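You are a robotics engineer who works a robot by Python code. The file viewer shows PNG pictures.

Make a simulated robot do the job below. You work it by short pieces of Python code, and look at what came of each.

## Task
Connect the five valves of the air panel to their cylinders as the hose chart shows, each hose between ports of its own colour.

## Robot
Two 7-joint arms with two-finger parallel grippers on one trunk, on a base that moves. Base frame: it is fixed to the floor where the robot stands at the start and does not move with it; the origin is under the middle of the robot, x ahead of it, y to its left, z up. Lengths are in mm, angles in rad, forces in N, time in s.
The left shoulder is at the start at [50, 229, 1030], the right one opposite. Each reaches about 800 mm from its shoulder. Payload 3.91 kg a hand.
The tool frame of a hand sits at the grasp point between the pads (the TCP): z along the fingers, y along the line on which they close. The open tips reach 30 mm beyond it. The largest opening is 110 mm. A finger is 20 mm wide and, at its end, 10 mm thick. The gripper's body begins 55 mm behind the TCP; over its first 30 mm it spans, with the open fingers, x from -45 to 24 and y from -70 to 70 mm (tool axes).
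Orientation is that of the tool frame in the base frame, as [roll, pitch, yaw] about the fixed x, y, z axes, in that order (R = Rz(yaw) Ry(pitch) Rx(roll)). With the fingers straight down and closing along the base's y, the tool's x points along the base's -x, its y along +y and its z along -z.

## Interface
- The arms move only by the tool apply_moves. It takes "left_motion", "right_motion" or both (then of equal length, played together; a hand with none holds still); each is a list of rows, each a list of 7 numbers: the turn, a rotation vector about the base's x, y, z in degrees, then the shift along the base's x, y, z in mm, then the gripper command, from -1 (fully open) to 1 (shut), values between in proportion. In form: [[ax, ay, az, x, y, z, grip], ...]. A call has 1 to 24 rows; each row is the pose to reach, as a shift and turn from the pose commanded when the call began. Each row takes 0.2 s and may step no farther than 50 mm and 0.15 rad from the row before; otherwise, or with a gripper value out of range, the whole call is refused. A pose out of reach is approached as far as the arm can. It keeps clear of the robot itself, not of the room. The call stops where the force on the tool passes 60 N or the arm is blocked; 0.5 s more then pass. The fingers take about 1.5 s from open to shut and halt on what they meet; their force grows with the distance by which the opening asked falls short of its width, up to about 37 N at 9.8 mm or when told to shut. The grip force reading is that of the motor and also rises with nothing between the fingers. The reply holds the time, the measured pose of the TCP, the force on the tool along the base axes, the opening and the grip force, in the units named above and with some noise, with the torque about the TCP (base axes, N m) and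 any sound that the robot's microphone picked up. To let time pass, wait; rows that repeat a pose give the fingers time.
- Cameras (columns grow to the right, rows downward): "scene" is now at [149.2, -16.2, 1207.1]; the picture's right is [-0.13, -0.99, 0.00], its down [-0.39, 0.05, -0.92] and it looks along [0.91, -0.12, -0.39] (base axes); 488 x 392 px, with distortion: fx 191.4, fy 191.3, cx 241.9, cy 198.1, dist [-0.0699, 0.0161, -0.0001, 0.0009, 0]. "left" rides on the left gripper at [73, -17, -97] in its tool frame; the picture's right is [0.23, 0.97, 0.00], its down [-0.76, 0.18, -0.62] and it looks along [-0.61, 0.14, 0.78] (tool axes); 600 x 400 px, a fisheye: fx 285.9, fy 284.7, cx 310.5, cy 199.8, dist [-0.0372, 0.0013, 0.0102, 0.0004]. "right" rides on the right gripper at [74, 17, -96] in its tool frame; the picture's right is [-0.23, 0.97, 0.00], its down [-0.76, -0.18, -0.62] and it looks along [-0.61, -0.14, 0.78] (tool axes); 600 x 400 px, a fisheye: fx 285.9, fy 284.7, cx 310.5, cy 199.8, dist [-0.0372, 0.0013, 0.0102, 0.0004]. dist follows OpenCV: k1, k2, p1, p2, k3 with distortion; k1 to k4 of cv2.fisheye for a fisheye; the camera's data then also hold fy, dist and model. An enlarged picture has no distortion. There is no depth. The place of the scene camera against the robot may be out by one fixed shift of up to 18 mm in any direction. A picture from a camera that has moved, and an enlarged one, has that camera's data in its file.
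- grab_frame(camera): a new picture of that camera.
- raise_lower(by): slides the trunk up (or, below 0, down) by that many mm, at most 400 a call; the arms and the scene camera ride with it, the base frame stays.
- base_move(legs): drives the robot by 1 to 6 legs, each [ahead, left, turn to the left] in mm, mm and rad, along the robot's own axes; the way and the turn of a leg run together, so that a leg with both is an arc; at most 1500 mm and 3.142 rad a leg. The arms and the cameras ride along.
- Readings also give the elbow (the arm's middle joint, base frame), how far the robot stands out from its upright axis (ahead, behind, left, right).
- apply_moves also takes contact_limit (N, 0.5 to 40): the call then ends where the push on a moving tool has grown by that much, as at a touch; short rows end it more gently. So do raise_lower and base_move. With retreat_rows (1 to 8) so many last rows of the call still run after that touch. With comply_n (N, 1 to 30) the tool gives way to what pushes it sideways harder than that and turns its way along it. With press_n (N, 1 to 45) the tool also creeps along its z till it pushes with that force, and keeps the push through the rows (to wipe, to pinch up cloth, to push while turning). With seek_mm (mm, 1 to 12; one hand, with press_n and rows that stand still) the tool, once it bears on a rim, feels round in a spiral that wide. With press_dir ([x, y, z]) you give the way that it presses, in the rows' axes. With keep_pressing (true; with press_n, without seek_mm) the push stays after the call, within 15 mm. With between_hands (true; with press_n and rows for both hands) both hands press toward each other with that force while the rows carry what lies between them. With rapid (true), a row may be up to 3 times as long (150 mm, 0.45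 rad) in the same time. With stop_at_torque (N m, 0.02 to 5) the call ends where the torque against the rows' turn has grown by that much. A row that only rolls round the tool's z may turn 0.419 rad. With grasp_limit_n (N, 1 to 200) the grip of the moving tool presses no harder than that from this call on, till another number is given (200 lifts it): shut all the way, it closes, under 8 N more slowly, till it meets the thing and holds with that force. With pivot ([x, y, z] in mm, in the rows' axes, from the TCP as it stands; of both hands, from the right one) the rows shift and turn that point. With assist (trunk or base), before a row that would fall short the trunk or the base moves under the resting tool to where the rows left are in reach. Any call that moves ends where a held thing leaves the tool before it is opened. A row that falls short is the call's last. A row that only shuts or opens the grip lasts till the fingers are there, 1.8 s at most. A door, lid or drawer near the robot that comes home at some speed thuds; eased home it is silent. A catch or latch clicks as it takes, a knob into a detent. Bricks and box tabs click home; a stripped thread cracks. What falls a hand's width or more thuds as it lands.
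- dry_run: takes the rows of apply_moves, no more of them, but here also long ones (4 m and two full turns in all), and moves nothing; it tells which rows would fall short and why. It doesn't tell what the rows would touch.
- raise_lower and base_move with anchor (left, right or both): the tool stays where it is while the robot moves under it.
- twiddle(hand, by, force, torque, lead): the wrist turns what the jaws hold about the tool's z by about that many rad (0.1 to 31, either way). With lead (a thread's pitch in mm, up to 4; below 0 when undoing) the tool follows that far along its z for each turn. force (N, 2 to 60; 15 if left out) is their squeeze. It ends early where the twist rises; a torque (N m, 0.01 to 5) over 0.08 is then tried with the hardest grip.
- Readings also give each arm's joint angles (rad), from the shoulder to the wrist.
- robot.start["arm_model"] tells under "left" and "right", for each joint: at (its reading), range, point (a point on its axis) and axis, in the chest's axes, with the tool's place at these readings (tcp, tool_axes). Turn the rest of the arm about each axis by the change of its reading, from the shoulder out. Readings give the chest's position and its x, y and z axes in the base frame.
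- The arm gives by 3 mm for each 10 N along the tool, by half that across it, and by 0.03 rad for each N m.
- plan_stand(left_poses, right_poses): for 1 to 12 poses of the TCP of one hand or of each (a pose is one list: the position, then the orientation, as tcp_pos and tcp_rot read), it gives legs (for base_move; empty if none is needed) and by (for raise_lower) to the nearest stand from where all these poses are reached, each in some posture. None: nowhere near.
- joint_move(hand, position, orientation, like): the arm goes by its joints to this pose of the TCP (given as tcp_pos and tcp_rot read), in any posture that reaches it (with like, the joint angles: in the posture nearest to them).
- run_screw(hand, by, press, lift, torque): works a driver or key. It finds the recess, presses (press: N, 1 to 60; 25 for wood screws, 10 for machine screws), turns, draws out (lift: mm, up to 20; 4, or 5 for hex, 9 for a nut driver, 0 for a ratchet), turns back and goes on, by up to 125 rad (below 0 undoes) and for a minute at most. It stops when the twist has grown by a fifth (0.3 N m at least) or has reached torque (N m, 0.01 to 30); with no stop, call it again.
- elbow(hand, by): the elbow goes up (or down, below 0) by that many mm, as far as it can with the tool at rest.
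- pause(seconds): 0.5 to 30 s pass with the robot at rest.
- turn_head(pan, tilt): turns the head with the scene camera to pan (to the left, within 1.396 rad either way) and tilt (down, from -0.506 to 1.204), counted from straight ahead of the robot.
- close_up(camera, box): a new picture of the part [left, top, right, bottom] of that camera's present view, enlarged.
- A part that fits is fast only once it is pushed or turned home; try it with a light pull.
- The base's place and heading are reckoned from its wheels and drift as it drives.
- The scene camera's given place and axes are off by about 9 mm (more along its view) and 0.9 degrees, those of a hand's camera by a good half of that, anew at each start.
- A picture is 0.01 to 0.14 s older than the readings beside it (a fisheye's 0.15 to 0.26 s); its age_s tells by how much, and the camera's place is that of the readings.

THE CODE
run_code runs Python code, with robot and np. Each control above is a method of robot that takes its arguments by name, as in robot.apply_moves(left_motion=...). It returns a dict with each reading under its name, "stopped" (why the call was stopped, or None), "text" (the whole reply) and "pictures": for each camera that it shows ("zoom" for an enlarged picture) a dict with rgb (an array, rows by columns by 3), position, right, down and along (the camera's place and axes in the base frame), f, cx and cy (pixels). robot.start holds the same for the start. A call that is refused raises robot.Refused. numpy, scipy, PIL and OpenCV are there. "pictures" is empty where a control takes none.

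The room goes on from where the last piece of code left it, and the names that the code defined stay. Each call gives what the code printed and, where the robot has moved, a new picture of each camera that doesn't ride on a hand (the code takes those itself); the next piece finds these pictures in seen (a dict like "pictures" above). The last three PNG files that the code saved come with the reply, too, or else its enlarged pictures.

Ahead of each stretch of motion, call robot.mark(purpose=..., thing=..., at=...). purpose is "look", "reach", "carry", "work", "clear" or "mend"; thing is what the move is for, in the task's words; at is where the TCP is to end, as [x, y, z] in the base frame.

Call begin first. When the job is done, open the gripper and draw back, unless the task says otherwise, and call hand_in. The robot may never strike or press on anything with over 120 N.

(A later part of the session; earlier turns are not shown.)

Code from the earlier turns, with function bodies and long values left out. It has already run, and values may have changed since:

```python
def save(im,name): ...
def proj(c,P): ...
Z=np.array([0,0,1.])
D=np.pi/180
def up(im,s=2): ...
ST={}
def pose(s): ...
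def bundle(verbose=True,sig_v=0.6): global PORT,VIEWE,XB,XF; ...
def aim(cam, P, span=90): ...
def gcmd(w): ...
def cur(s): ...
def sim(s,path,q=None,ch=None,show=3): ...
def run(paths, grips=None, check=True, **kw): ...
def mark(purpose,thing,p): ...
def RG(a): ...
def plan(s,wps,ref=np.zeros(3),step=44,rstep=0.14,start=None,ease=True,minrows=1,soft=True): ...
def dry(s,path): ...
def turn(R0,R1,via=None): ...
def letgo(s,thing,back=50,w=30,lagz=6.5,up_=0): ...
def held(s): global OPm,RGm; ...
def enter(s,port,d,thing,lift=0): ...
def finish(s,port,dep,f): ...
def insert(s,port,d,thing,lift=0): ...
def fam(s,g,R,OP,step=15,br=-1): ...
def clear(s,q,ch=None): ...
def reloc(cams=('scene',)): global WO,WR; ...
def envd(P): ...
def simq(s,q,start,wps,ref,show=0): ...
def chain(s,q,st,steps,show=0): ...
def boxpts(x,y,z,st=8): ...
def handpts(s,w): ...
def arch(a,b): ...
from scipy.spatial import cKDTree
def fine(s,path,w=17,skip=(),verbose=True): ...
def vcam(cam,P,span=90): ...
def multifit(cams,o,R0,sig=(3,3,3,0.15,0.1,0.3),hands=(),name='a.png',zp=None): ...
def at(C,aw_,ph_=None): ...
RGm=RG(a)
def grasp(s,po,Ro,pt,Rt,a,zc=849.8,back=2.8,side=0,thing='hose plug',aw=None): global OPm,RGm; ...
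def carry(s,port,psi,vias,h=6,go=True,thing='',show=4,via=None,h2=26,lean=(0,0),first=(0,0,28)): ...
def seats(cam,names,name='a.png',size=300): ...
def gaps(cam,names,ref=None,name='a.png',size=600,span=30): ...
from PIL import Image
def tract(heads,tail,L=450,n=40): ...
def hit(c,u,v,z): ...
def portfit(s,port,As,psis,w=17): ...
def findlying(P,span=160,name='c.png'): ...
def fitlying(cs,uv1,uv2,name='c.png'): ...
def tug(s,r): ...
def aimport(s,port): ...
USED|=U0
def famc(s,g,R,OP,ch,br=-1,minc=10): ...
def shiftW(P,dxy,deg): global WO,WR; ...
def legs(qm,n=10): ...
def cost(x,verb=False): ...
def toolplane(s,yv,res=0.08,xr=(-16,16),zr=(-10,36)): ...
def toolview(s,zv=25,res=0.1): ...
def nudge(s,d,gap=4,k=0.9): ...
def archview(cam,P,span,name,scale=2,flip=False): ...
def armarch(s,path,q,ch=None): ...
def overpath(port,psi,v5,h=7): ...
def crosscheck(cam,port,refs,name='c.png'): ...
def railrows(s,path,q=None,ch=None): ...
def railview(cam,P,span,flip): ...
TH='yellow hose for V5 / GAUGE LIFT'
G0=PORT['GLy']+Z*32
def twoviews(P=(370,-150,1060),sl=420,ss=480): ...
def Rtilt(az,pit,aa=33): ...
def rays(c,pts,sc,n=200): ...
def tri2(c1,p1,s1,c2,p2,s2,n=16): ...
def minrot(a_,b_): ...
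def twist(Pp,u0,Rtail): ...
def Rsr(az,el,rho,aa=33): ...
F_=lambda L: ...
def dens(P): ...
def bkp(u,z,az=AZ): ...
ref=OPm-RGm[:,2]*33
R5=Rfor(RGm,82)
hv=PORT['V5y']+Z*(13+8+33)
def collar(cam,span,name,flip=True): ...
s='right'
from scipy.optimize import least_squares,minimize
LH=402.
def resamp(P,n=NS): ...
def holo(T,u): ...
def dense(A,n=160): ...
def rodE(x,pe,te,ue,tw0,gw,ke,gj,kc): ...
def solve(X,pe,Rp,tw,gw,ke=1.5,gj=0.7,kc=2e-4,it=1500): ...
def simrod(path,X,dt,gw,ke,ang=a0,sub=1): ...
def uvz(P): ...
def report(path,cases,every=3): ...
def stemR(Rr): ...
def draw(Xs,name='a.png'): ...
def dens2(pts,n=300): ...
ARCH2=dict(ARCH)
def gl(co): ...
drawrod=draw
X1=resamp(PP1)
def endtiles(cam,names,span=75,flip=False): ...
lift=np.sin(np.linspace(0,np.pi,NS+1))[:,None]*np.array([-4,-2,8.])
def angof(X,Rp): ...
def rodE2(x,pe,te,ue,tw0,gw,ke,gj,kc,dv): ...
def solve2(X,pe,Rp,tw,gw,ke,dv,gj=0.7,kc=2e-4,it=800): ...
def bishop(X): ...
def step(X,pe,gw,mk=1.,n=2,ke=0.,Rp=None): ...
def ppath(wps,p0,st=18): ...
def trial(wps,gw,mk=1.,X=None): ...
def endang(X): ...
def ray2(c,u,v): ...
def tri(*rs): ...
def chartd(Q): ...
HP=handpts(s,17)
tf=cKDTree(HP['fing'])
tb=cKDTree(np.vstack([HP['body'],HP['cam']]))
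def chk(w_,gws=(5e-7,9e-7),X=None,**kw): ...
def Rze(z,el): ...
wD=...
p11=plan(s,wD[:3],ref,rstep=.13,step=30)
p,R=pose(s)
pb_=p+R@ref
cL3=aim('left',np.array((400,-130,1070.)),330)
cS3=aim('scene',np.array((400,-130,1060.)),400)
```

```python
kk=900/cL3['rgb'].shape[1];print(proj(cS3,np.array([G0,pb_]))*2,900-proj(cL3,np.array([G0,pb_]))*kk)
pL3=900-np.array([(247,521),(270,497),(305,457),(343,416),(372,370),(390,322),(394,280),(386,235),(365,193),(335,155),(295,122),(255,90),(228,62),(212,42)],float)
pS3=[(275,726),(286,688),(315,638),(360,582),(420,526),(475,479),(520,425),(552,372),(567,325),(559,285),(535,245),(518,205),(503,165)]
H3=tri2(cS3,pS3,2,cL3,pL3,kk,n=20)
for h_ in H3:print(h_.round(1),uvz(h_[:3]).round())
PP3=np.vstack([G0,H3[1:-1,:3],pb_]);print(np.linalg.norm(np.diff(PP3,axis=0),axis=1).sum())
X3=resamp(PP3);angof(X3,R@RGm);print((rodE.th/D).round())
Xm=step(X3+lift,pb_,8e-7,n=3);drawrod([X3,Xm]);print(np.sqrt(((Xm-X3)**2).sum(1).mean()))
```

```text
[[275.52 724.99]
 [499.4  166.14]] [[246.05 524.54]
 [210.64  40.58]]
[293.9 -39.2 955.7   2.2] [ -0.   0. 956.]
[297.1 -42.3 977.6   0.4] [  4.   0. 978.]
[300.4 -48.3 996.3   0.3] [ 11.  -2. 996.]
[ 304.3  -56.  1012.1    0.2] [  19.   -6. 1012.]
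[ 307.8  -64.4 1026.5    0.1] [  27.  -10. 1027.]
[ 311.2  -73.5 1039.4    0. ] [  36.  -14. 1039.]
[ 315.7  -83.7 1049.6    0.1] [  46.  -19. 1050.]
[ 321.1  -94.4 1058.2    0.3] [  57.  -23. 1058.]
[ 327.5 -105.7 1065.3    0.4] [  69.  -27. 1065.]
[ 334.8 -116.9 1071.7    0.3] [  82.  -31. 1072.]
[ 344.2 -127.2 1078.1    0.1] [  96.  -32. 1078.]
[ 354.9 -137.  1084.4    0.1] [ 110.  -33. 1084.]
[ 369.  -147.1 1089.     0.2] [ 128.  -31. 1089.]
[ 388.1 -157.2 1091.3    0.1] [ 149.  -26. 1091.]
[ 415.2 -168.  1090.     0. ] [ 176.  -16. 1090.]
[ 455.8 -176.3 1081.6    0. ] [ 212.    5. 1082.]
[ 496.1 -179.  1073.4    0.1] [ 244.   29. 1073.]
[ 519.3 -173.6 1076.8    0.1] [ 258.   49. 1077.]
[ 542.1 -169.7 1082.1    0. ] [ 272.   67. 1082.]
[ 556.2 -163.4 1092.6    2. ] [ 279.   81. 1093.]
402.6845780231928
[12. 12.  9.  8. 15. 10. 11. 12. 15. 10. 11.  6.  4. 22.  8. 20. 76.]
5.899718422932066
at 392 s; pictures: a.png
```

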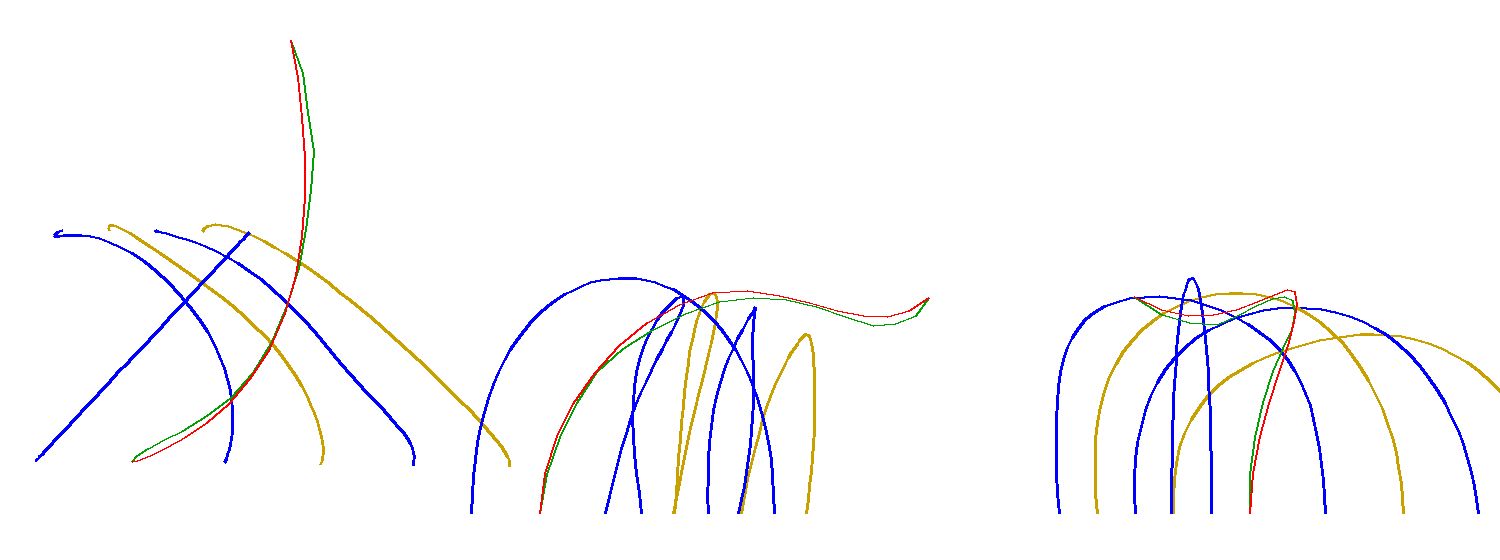

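```python
wE=[(bkp(284,1035,333),Rze((.46,.62,-.63),-42)),(bkp(256,992,328),Rze((.33,.75,-.57),-62)),(bkp(222,979,322),Rze((.18,.82,-.54),-82)),(hv,R5)]
pE=chk(wE,gws=(6e-7,1e-6,1.5e-6),X=X3+lift)
wF=wD[3:];pF=chk(wF,gws=(6e-7,1e-6,1.5e-6),X=X3+lift)
```

```text
12 [[0.46, 0.62, -0.63], [0.33, 0.75, -0.57], [0.18, 0.82, -0.54], [0.12, 0.84, -0.53]]
2 [ 543. -192. 1032.] [ 1.3   0.35 -1.31  0.41  2.17 -0.96 -2.25] [ 164. -309. 1207.] 0.1
5 [ 505. -198.  988.] [ 1.23  0.26 -1.22  0.13  2.29 -1.21 -2.21] [ 165. -283. 1188.] 0.7
8 [ 453. -195.  975.] [ 1.13  0.45 -1.23  0.5   2.32 -1.25 -1.8 ] [ 138. -340. 1166.] 0.0
11 [ 434. -188.  974.] [ 1.09  0.53 -1.24  0.68  2.33 -1.21 -1.68] [ 124. -363. 1161.] 0.0
rows 12 clear {'table': 89, 'rail': 96, 'wall': 746, 'chart': 54, 'panel': 64, 'self': 71} err 1.0
   arm-arch []
   fine {'fing-port': (19, 'V5b', 10), 'body-hose': (7, 'V4y', 10)}
DRY every row is in reach
chart 21
6e-07 [(-25, 55, 8, 40, 0.3), (-28, 44, 9, 27, 0.4), (-20, 35, 10, 32, -0.2), (-23, 34, 10, 33, -0.4), (-28, 23, 11, 34, -0.7), (35, 16, 15, 61, -0.8)]
1e-06 [(-32, 58, 8, 40, 0.7), (-29, 46, 9, 27, 0.4), (-26, 39, 9, 26, -0.2), (-30, 38, 10, 30, -0.5), (-48, 30, 10, 23, -0.8), (-52, 31, 10, 14, -0.6)]
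1.5e-06 [(-32, 59, 8, 42, 0.8), (-32, 50, 8, 27, 0.4), (-33, 45, 8, 21, -0.1), (-40, 43, 9, 23, -0.3), (-66, 45, 8, 3, -0.4), (-70, 47, 8, 1, -0.4)]
12 [[0.43, 0.65, -0.63], [0.25, 0.79, -0.56], [0.12, 0.84, -0.53]]
2 [ 545. -186. 1052.] [ 1.34  0.39 -1.37  0.53  2.11 -0.92 -2.07] [ 162. -321. 1219.] 0.0
5 [ 512. -192. 1009.] [ 1.25  0.38 -1.29  0.41  2.26 -1.08 -2.  ] [ 157. -317. 1193.] 0.0
8 [ 453. -192.  979.] [ 1.14  0.49 -1.28  0.58  2.34 -1.2  -1.77] [ 134. -351. 1168.] 0.0
11 [ 434. -188.  974.] [ 1.11  0.54 -1.28  0.68  2.36 -1.2  -1.69] [ 125. -364. 1163.] 0.0
rows 12 clear {'table': 89, 'rail': 96, 'wall': 744, 'chart': 59, 'panel': 64, 'self': 85} err 0.0
   arm-arch []
   fine {'fing-port': (19, 'V5b', 10), 'body-hose': (7, 'V4y', 9)}
DRY every row is in reach
chart 30
6e-07 [(-25, 58, 8, 41, 0.3), (-29, 57, 7, 32, -0.1), (-28, 52, 7, 28, -0.5), (-41, 47, 8, 24, -0.4), (-42, 29, 10, 23, -0.6), (25, 10, 14, 56, -0.8)]
1e-06 [(-32, 61, 7, 40, 0.7), (-33, 60, 7, 29, -0.1), (-33, 57, 7, 26, -0.5), (-46, 50, 7, 24, -0.4), (-55, 34, 9, 16, -0.8), (-52, 31, 10, 14, -0.6)]
1.5e-06 [(-32, 62, 7, 41, 0.8), (-34, 65, 6, 27, 0.0), (-37, 62, 6, 22, -0.5), (-52, 54, 7, 21, -0.3), (-69, 46, 8, 2, -0.6), (-70, 47, 8, 1, -0.4)]
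at 392 s; pictures: scene
```

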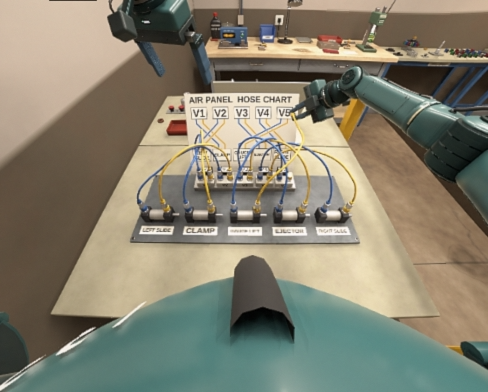

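```python
wG=[(bkp(280,1034,333),Rze((.46,.62,-.63),-44)),(bkp(248,993,327),Rze((.33,.75,-.57),-66)),(bkp(217,982,322),Rze((.18,.82,-.54),-84)),(hv,R5)]
pG=plan(s,wG,ref,rstep=.13,step=26);sim(s,pG,show=4);print('chart',min(min(int(chartd(pp+Q@RR.T).min()) for Q in HP.values()) for pp,RR in pG))
mark('carry',TH,pG[-1][0])
r=run({s:pG})
p,R=pose(s);pb_=p+R@ref
cL4=aim('left',np.array((380,-130,1030.)),300);Image.fromarray(cL4['rgb'][::-1,::-1]).resize((900,900),Image.LANCZOS).save('b.png')
cS4=aim('scene',np.array((390,-140,1020.)),330);save(up(cS4['rgb'],2),'c.png')
save(up(robot.grab_frame(camera='right')['pictures']['right']['rgb'][::-1,::-1].copy(),2),'a.png')
```

```text
3 [ 531. -192. 1019.] [ 1.26  0.39 -1.31  0.47  2.19 -0.97 -2.14] [ 157. -320. 1198.] 0.0
7 [ 473. -196.  981.] [ 1.17  0.42 -1.27  0.45  2.33 -1.2  -1.88] [ 144. -331. 1173.] 0.0
11 [ 434. -188.  974.] [ 1.11  0.54 -1.28  0.68  2.36 -1.2  -1.69] [ 125. -364. 1163.] 0.0
rows 12 clear {'table': 89, 'rail': 96, 'wall': 745, 'chart': 60, 'panel': 64, 'self': 86} err 0.0
chart 25
right t 394.9 tcp [ 431.3 -188.5  973.9] F [ 0.8 -0.1 -0.7] w 17.0 gf 37.4 q [ 1.14  0.56 -1.35  0.71  2.42 -1.18 -1.68] el [ 125. -368. 1167.] ch [-175.4    6.7 1277.5] stop None
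  >> right joints allow a turn about the tool's z of: [4.712, -1.396]
   err [-2.6 -0.6 -0.6] [-0.17  0.31 -0.06]
at 395 s; pictures: scene, b.png, c.png, a.png
```

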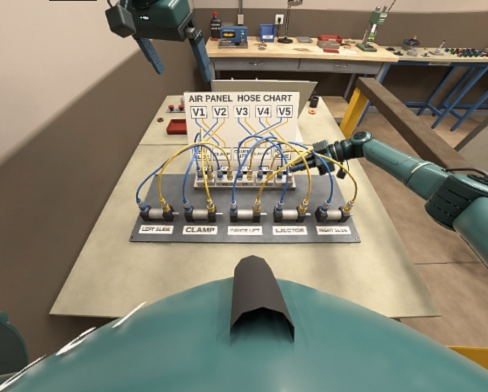

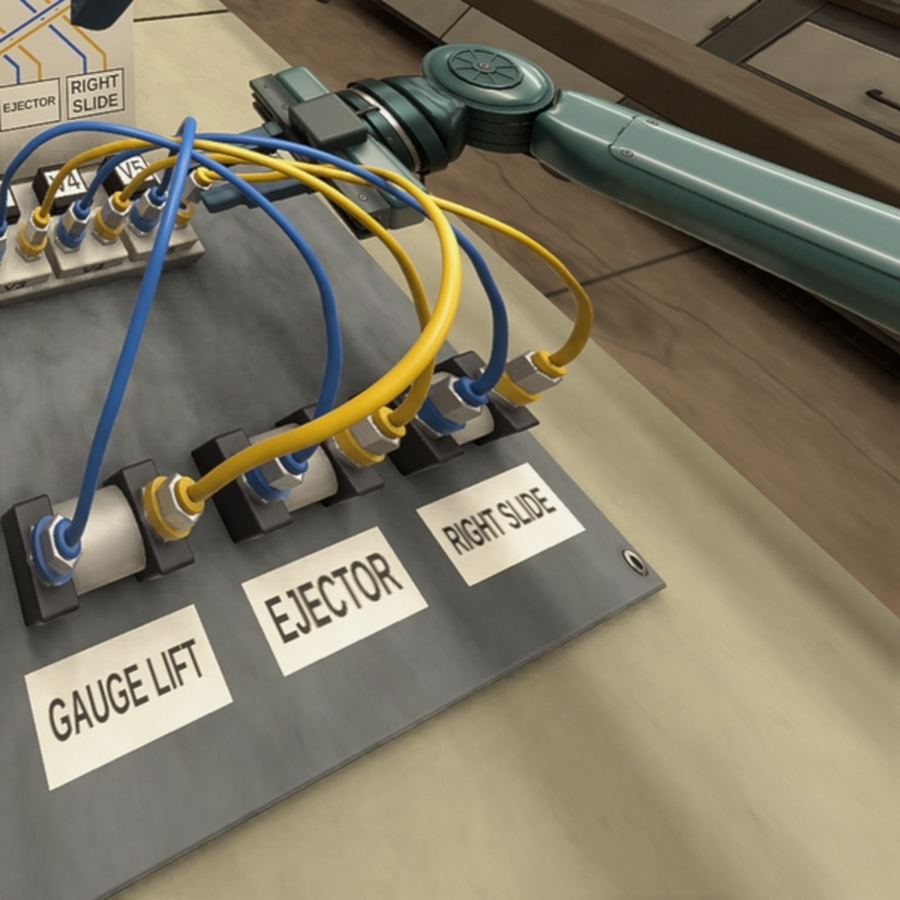

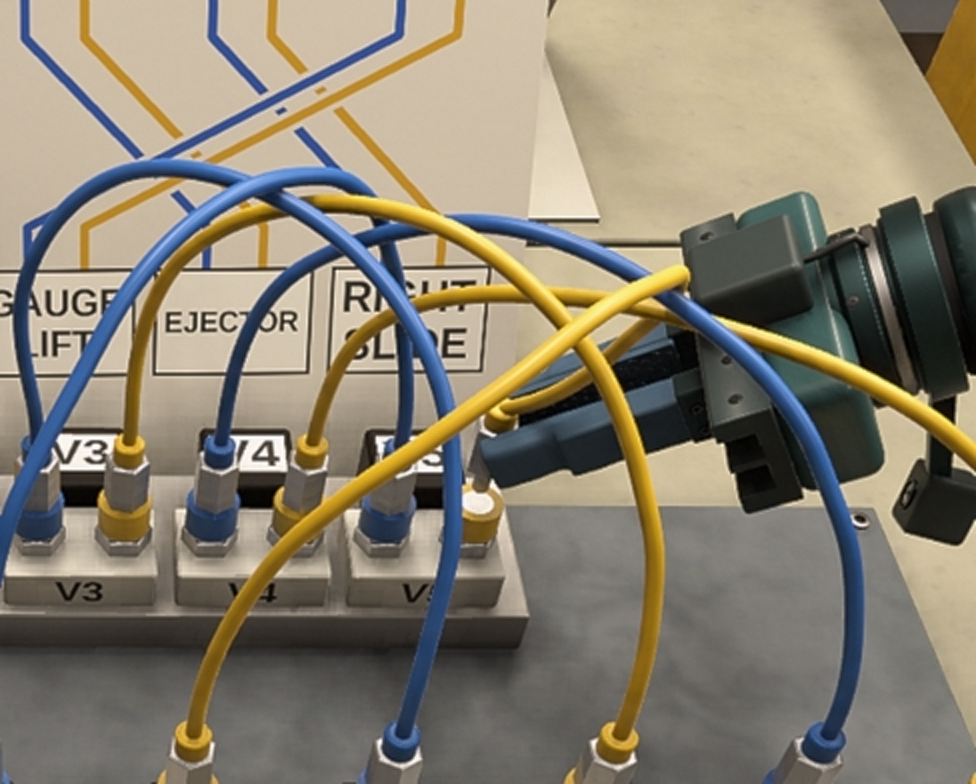

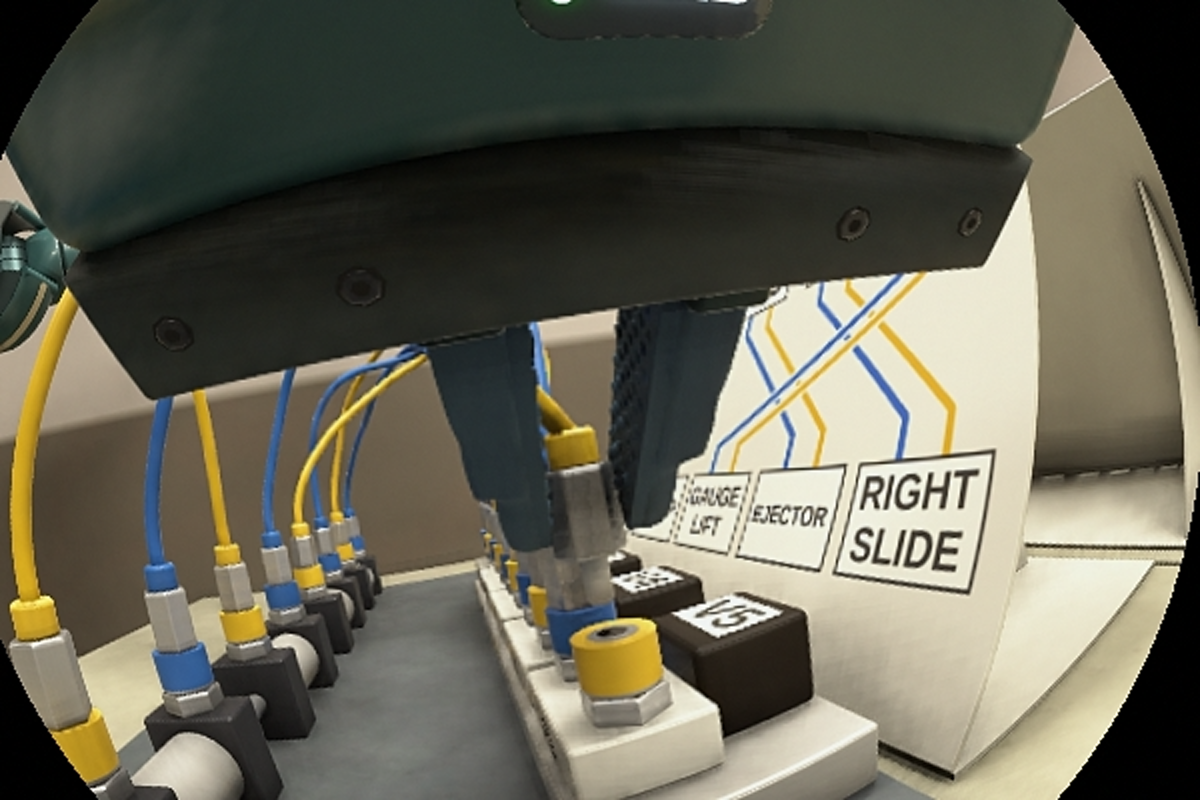

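```python
d=aimport(s,'V5y')
crosscheck('scene','V5y',['V5y'])
print(d)
```

```text
right 1 mean off [-0.68 -3.31  0.  ]
  view ['V5y'] [-0.08  0.26  0.96] [ 0.02 -0.    0.  ] res 0.1
right 1 mean off [-0.68 -3.31  0.  ]
  view ['V5y'] [-0.08  0.26  0.96] [ 0.02 -0.    0.  ] res 0.1
  in hand [12.8   0.09 34.48] [0.85 0.   0.52] cost 0.037
  tip - port [-0.8   1.13  7.69] dir [-0.   -0.01 -1.  ]
[-0.8   1.13  7.69]
at 395 s; pictures: ports.png, a.png, c.png
```

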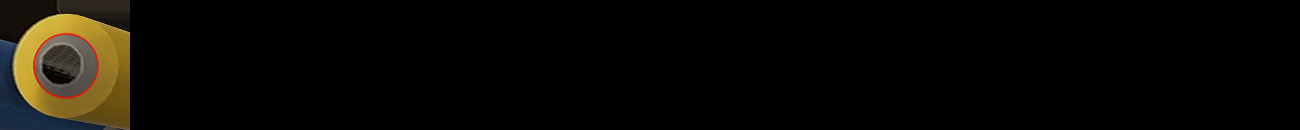

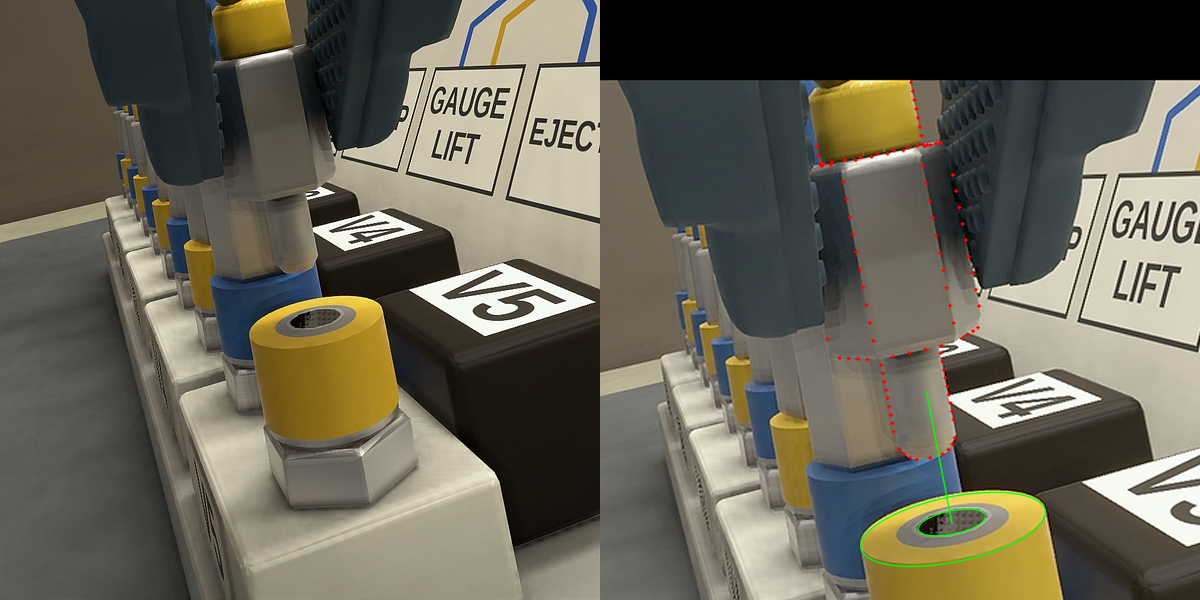

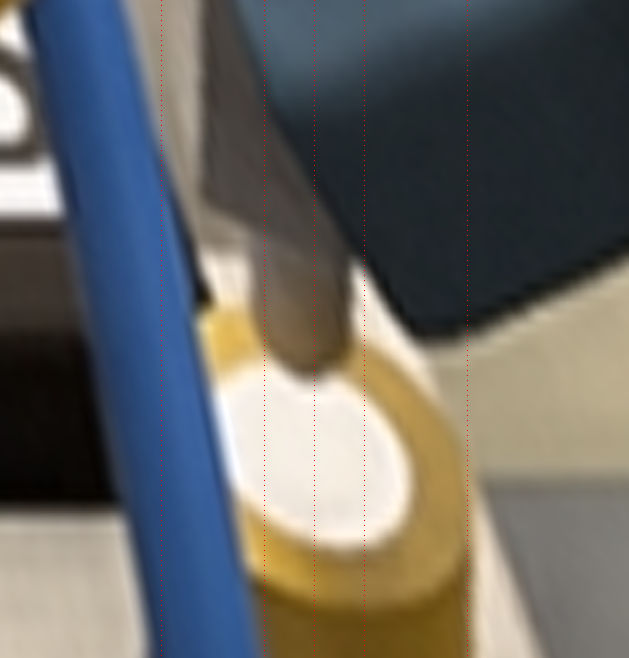

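```python
d=insert(s,'V5y',np.array([-0.8,1.13,7.7]),TH)
print(USED.__len__())
```

```text
right t 396.4 tcp [ 433.3 -187.9  963.6] F [2.  0.2 2.2] w 17.1 gf 37.1 q [ 1.11  0.54 -1.34  0.66  2.42 -1.19 -1.72] el [ 123. -362. 1161.] ch [-175.5    6.8 1277.5] stop None
  >> right joints allow a turn about the tool's z of: [4.712, -1.222]
   err [-1.4  1.1  2.3] [ 0.12 -0.1  -0.31]
entered 2.3 F [2.  0.2 2.2]
right 1 mean off [-0.77 -3.14  0.  ]
  view ['V5y'] [0.01 0.14 0.7 ] [ 0.02 -0.    0.  ] res 0.1
  in hand [12.19 -0.08 35.32] [ 0.84 -0.    0.54] cost 0.053
  tip - port [-0.11 -0.04 -2.39] dir [ 0.01  0.02 -1.  ]
right t 398.3 tcp [ 432.4 -188.7  951.3] F [-3.8 -4.3 24.8] w 17.1 gf 37.5 q [ 1.1   0.45 -1.31  0.48  2.44 -1.26 -1.81] el [ 132. -341. 1153.] ch [-177.9    7.9 1281.6] stop None
  >> right joints allow a turn about the tool's z of: [4.887, -1.222]
  >> heard: snap
   err [-2.3  0.3 13.5] [ 1.64 -0.38  0.06]
right t 399.0 tcp [ 432.8 -187.5  952.1] F [ 4.   2.4 -6.1] w 17.1 gf 37.3 q [ 1.09  0.5  -1.32  0.61  2.41 -1.2  -1.75] el [ 126. -352. 1157.] ch [-174.6    7.8 1281.2] stop None
  >> right joints allow a turn about the tool's z of: [4.712, -1.222]
   err [-1.9  1.5 -3.6] [-0.05 -0.08 -0.37]
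SEATED V5y
20
at 399 s; pictures: scene, ports.png, a.png
```

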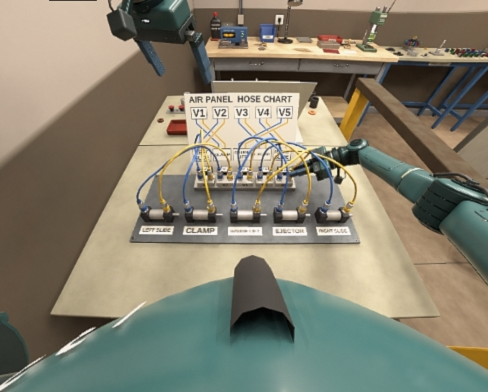

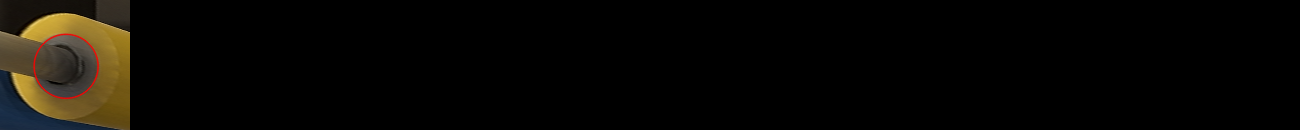

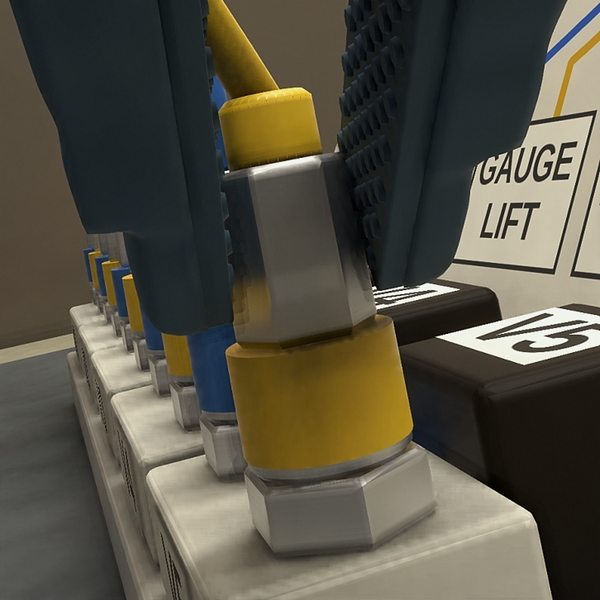

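```python
p,R=pose(s);pb_=PORT['V5y']+Z*32
cL4=aim('left',np.array((380,-150,1030.)),240);Image.fromarray(cL4['rgb'][::-1,::-1]).resize((1200,1200),Image.LANCZOS).save('b.png')
cS4=aim('scene',np.array((380,-140,1020.)),300);save(up(cS4['rgb'],2),'c.png')
kk=1200/cL4['rgb'].shape[1];print(proj(cS4,np.array([G0,pb_]))*2,1200-proj(cL4,np.array([G0,pb_]))*kk)
```

```text
[[162.84 743.21]
 [491.04 426.56]] [[210.29 634.95]
 [212.69 197.67]]
at 399 s; pictures: b.png, c.png
```

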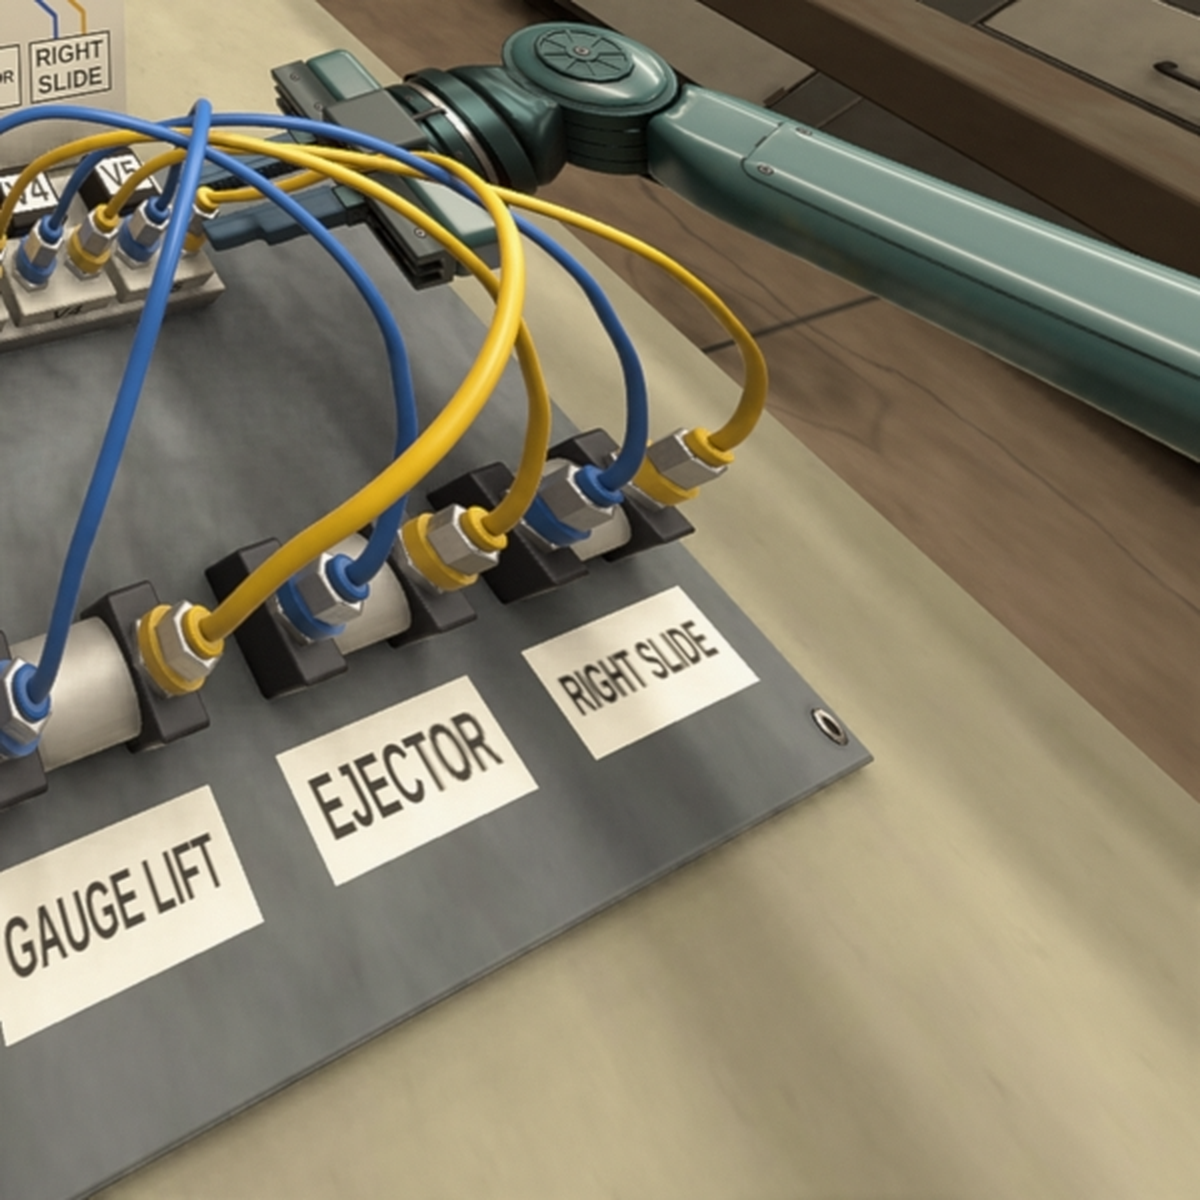

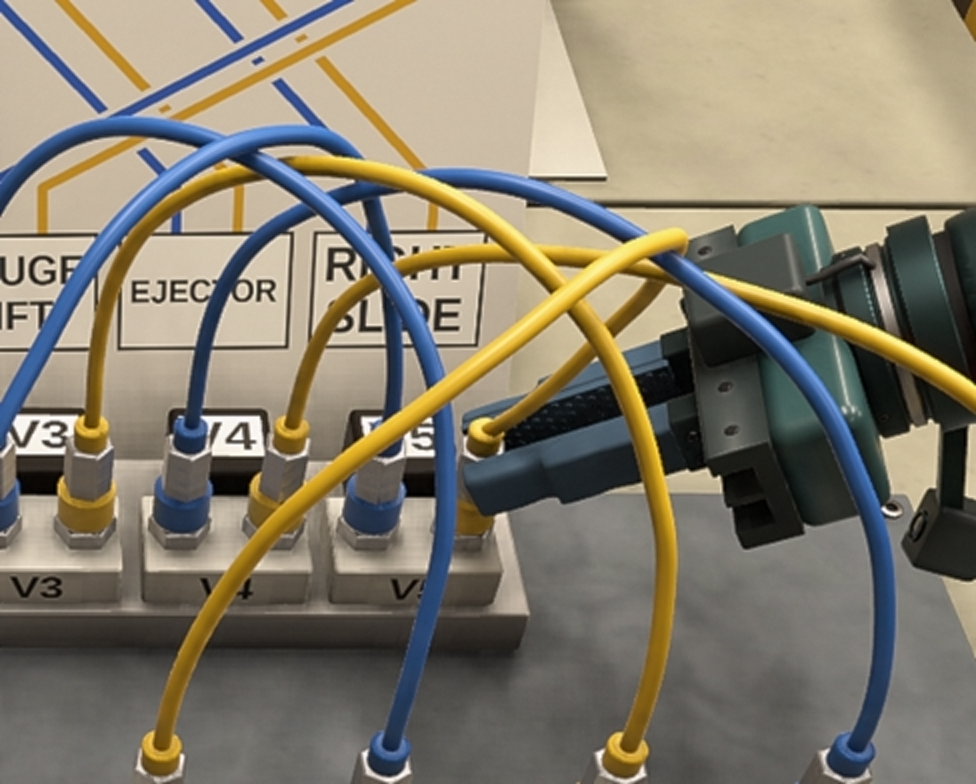

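```python
pL4=1200-np.array([(208,632),(240,600),(290,558),(350,515),(410,465),(462,405),(497,345),(513,290),(512,240),(492,195),(460,168),(420,157),(370,158),(330,170),(290,187),(250,196),(207,198)],float)
pS4=[(162,742),(172,700),(195,648),(235,580),(290,513),(360,453),(440,395),(520,335),(590,277),(640,247),(675,237),(681,250),(665,277),(630,310),(590,350),(545,390),(510,417),(485,430)]
A0=resamp(np.array([G0,(297,-55,1015),(305,-100,1060),(325,-150,1080),(365,-195,1082),(400,-212,1055),(420,-200,1000),pb_]),40)
def fitcurve(A0,cS_,pS_,ks,cL_,pL_,kl,L=402,nb=7):
    tt=np.linspace(0,1,len(A0));Bm=np.array([np.sin(np.pi*j*tt) for j in range(1,nb+1)]).T
    dS=dens2(pS_,1500)/ks;dL=dens2(pL_,1500)/kl;tS=cKDTree(dS);tL=cKDTree(dL)
    def res_(c_):
        A=A0+Bm@c_.reshape(nb,3);ln=np.linalg.norm(np.diff(A,axis=0),axis=1);Ad=resamp(A,400)
        return np.r_[tS.query(proj(cS_,A[1:-1]))[0],tL.query(proj(cL_,A[1:-1]))[0]*0.8,cKDTree(proj(cS_,Ad)).query(dS[::75])[0],cKDTree(proj(cL_,Ad)).query(dL[::75])[0]*0.8,(ln-L/(len(A0)-1))*1.0,np.diff(A,2,axis=0).ravel()*0.3]
    r_=least_squares(res_,np.full(nb*3,1.),diff_step=0.05,loss='soft_l1',max_nfev=60);print('rms',np.sqrt((r_.fun[:78]**2).mean()).round(2));return A0+Bm@r_.x.reshape(nb,3)
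A4=fitcurve(A0,cS4,pS4,2,cL4,pL4,kk);X4=resamp(A4)
for x_ in X4:print(x_.round(),uvz(x_).round())
print(endang(X4),np.linalg.norm(np.diff(A4,axis=0),axis=1).sum())
pSy=[(1010,770),(1030,720),(1040,600),(1020,460),(976,395),(900,350),(800,307),(720,280),(640,262),(550,253),(470,253),(400,270),(350,300),(315,350),(297,400),(290,430)]
im=up(cS4['rgb'],2).copy()
for A_,col in((A4,(255,0,0)),(ARCH2['V4y'],(0,255,0)),(ARCH2['V4b'],(0,255,0)),(ARCH2['V3y'],(0,255,0)),(ARCH2['V3b'],(0,255,0)),(ARCH2['V5b'],(0,255,255))):draw(im,cS4,A_,col)
save(im,'a.png');drawrod([X4],'b.png')
```

```text
rms 0.54
[294. -39. 957.] [  0.   0. 957.]
[298. -43. 981.] [  5.   0. 981.]
[ 301.  -49. 1005.] [  12.   -3. 1005.]
[ 303.  -59. 1029.] [  20.   -8. 1029.]
[ 306.  -72. 1050.] [  30.  -16. 1050.]
[ 311.  -89. 1067.] [  46.  -26. 1067.]
[ 318. -109. 1081.] [  64.  -36. 1081.]
[ 329. -129. 1092.] [  86.  -44. 1092.]
[ 343. -149. 1099.] [ 109.  -49. 1099.]
[ 360. -167. 1097.] [ 134.  -52. 1097.]
[ 376. -182. 1086.] [ 156.  -52. 1086.]
[ 392. -192. 1068.] [ 174.  -49. 1068.]
[ 405. -194. 1047.] [ 186.  -43. 1047.]
[ 413. -189. 1024.] [ 188.  -33. 1024.]
[ 418. -180. 1001.] [ 187.  -23. 1001.]
[ 425. -173.  978.] [187. -13. 978.]
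[ 437. -166.  957.] [191.   0. 957.]
(33, -149) 403.46478736378833
at 399 s; pictures: a.png, b.png
```

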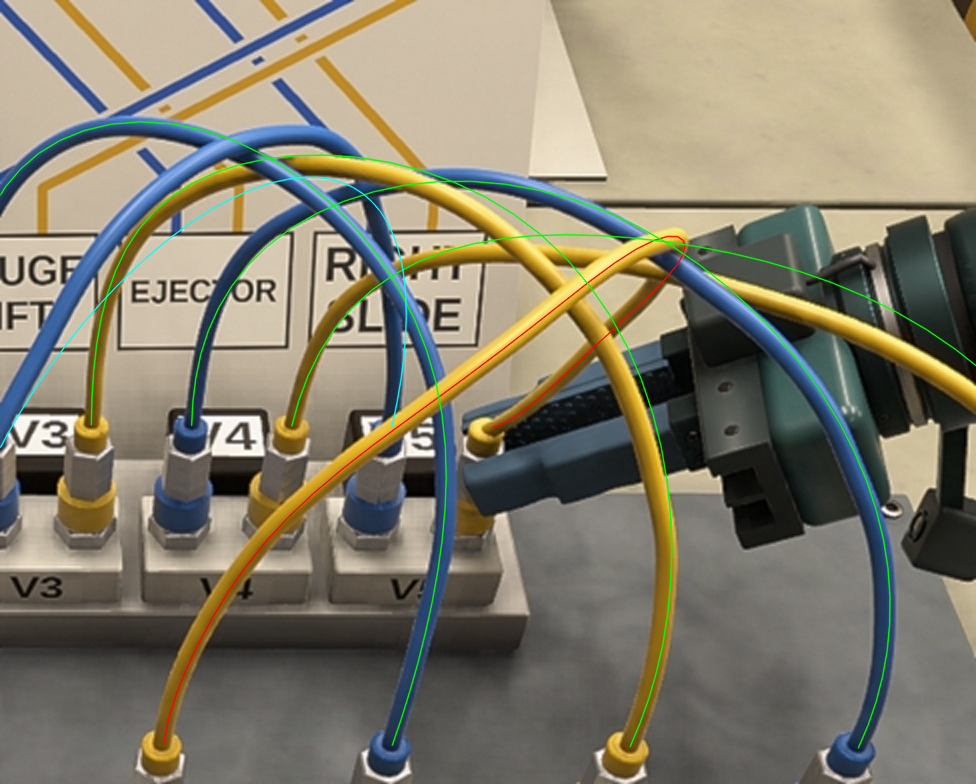

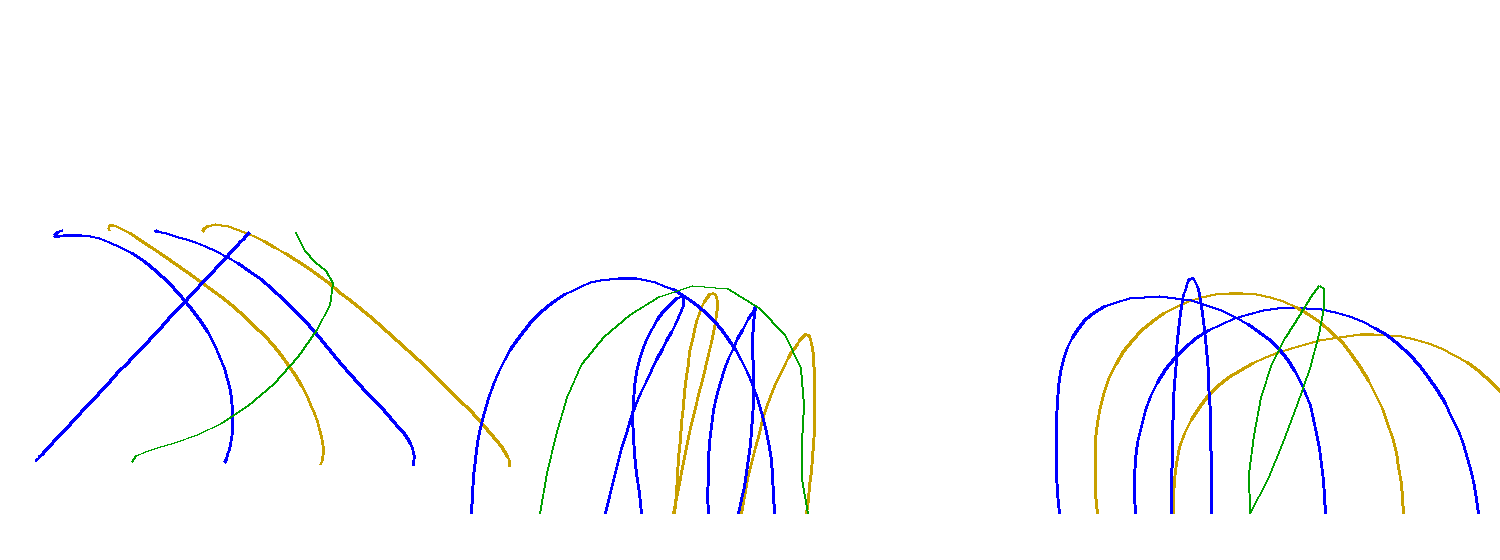

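```python
ARCH=dict(ARCH2);ARCH['V5y']=A4
pc,Rc=cur(s);pr=pc-Z*3.0;print(pc,pose(s)[0])
Rend=Rze((.25,.62,-.74),-68)
T9=turn(Rc,Rend)
wv=[(pr-Rc[:,2]*33,Rc),(np.array([472,-228,1003.]),Rc),(np.array([490,-245,1085.]),T9(.4)),(np.array([470,-290,1205.]),Rend)]
pw=plan(s,wv,start=(pr,Rc),rstep=.14,step=36)
sim(s,pw,show=2);railrows(s,pw);fine(s,pw[1:],26);armarch(s,pw,np.array(ST['right_joint angles']));fine(s,pw[-5:],110);dry(s,pw)
print('chart',[min(int(chartd(pp+Q@RR.T).min()) for Q in handpts(s,60).values()) for pp,RR in pw]);print([pp.round().tolist() for pp,_ in pw])
```

```text
[ 434.72 -189.    955.72] [ 432.78 -187.49  952.1 ]
1 [ 443. -222.  982.] [ 1.16  0.5  -1.32  0.47  2.41 -1.33 -1.78] [ 136. -352. 1174.] 0.1
3 [ 482. -234. 1030.] [ 1.32  0.29 -1.33  0.03  2.37 -1.52 -1.87] [ 170. -291. 1212.] 10.3
5 [ 490. -247. 1093.] [ 1.45  0.3  -1.4   0.03  2.31 -1.54 -1.83] [ 176. -293. 1249.] 0.4
7 [ 485. -268. 1155.] [ 1.58  0.32 -1.45  0.03  2.24 -1.6  -1.81] [ 176. -299. 1286.] 7.9
9 [ 472. -288. 1200.] [ 1.67  0.34 -1.48  0.03  2.19 -1.67 -1.82] [ 172. -306. 1314.] 14.4
11 [ 470. -290. 1205.] [ 1.69  0.34 -1.47  0.03  2.16 -1.68 -1.82] [ 172. -307. 1317.] 15.3
rows 12 clear {'table': 75, 'rail': 73, 'wall': 759, 'chart': 77, 'panel': 57, 'self': 75} err 15.3
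   rail [90, 74, 73, 77, 90, 110, 112, 114, 125, 134, 137, 138]
   fine {'fing-port': (21, 'V5y', 0), 'fing-hose': (13, 'V5y', 0), 'body-hose': (17, 'V4y', 0)}
   arm-arch []
   fine {}
DRY right hand would fall short: row 3, 4, 5 (row 3: the arm is stretched; short by 11.0 mm and 0.0 rad; another posture of the arm reaches the last pose; with assist the robot looks for a place from which the rows are in reach)
chart [79, 79, 64, 68, 78, 92, 108, 126, 147, 159, 163, 163]
[[431.0, -206.0, 961.0], [443.0, -222.0, 982.0], [470.0, -227.0, 1000.0], [482.0, -234.0, 1030.0], [488.0, -240.0, 1061.0], [490.0, -247.0, 1093.0], [488.0, -257.0, 1124.0], [485.0, -268.0, 1155.0], [477.0, -280.0, 1184.0], [472.0, -288.0, 1200.0], [470.0, -290.0, 1204.0], [470.0, -290.0, 1205.0]]
at 399 s; pictures: scene
```

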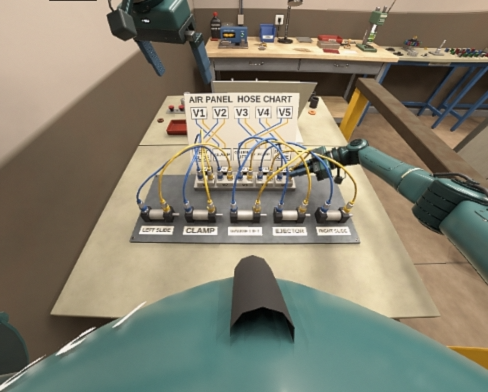

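```python
Rend=Rze((.48,.62,-.62),-62)
T9=turn(Rc,Rend)
wv=[(pr-Rc[:,2]*33,Rc),(np.array([460,-224,1003.]),T9(.1)),(np.array([476,-238,1085.]),T9(.5)),(np.array([455,-280,1205.]),Rend)]
pw=plan(s,wv,start=(pr,Rc),rstep=.14,step=36)
sim(s,pw,show=2);railrows(s,pw);fine(s,pw[1:],26);print([fine(s,[x_],26,verbose=False)['body-hose'][:2] for x_ in pw]);armarch(s,pw,np.array(ST['right_joint angles']));fine(s,pw[-5:],110);dry(s,pw)
print([pp.round().tolist() for pp,_ in pw])
```

```text
1 [ 445. -221.  987.] [ 1.16  0.53 -1.32  0.55  2.4  -1.28 -1.76] [ 132. -361. 1175.] 0.0
3 [ 472. -231. 1049.] [ 1.27  0.61 -1.35  0.7   2.34 -1.18 -1.66] [ 131. -382. 1208.] 0.2
5 [ 475. -246. 1117.] [ 1.39  0.76 -1.38  0.96  2.24 -1.06 -1.52] [ 111. -420. 1242.] 0.0
7 [ 463. -270. 1183.] [ 1.52  0.9  -1.41  1.16  2.13 -1.01 -1.4 ] [  84. -451. 1273.] 0.0
9 [ 455. -280. 1204.] [ 1.56  0.95 -1.41  1.23  2.1  -1.   -1.36] [  73. -461. 1282.] 0.0
10 [ 455. -280. 1205.] [ 1.56  0.95 -1.41  1.23  2.1  -1.   -1.36] [  73. -461. 1282.] 0.0
rows 11 clear {'table': 76, 'rail': 77, 'wall': 794, 'chart': 84, 'panel': 57, 'self': 98} err 0.2
   rail [89, 77, 78, 89, 101, 104, 110, 117, 121, 122, 122]
   fine {'fing-port': (22, 'V5y', 0), 'fing-hose': (12, 'V5y', 0), 'body-hose': (14, 'V4y', 0)}
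[(14, 'V4y'), (14, 'V4y'), (14, 'V4y'), (24, 'V4y'), (41, 'V4y'), (62, 'V4y'), (89, 'V4y'), (117, 'V4y'), (133, 'V4y'), (138, 'V4y'), (138, 'V4y')]
   arm-arch []
   fine {}
DRY every row is in reach
[[431.0, -208.0, 962.0], [445.0, -221.0, 987.0], [464.0, -226.0, 1015.0], [472.0, -231.0, 1049.0], [476.0, -238.0, 1083.0], [475.0, -246.0, 1117.0], [471.0, -257.0, 1151.0], [463.0, -270.0, 1183.0], [457.0, -278.0, 1200.0], [455.0, -280.0, 1204.0], [455.0, -280.0, 1205.0]]
at 399 s; pictures: scene
```

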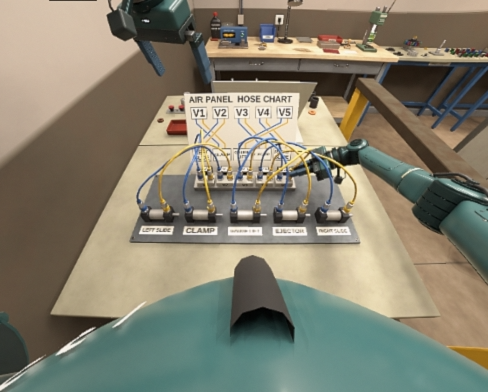

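```python
p12=pr-Rc[:,2]*11
wv=[(pr-Rc[:,2]*38+[2,0,0],Rc),(np.array([460,-226,1005.]),T9(.1)),(np.array([476,-238,1085.]),T9(.5)),(np.array([455,-280,1205.]),Rend)]
pw=[(pr,Rc)]*3+[(p12,Rc)]+plan(s,wv,start=(p12,Rc),rstep=.14,step=34)
print([pp.round().tolist() for pp,_ in pw])
gs=[gcmd(26) if pp[2]<1070 else -1 for pp,_ in pw]
mark('clear',TH,pw[-1][0])
r=run({s:pw},{s:gs})
cL5=aim('left',np.array((380,-130,1030.)),300);Image.fromarray(cL5['rgb'][::-1,::-1]).resize((900,900),Image.LANCZOS).save('b.png')
cS5=aim('scene',np.array((380,-140,1020.)),330);save(up(cS5['rgb'],2),'c.png')
save(up(robot.grab_frame(camera='right')['pictures']['right']['rgb'][::-1,::-1].copy(),2),'a.png')
```

```text
[[435.0, -189.0, 953.0], [435.0, -189.0, 953.0], [435.0, -189.0, 953.0], [433.0, -198.0, 959.0], [432.0, -215.0, 966.0], [445.0, -224.0, 988.0], [463.0, -227.0, 1013.0], [471.0, -231.0, 1042.0], [475.0, -235.0, 1071.0], [476.0, -242.0, 1101.0], [474.0, -250.0, 1130.0], [469.0, -260.0, 1159.0], [462.0, -271.0, 1186.0], [457.0, -278.0, 1200.0], [455.0, -280.0, 1204.0], [455.0, -280.0, 1205.0]]
right t 402.5 tcp [ 453.1 -279.1 1206.3] F [ 0.  -1.   0.2] w 109.8 gf 0.1 q [ 1.57  0.95 -1.42  1.24  2.1  -0.99 -1.35] el [  73. -461. 1285.] ch [-175.6    7.1 1280.4] stop None
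  >> right joints allow a turn about the tool's z of: [4.712, -1.571]
   err [-1.9  0.9  1.3] [ 0.25  0.06 -0.36]
at 403 s; pictures: scene, b.png, c.png, a.png
```

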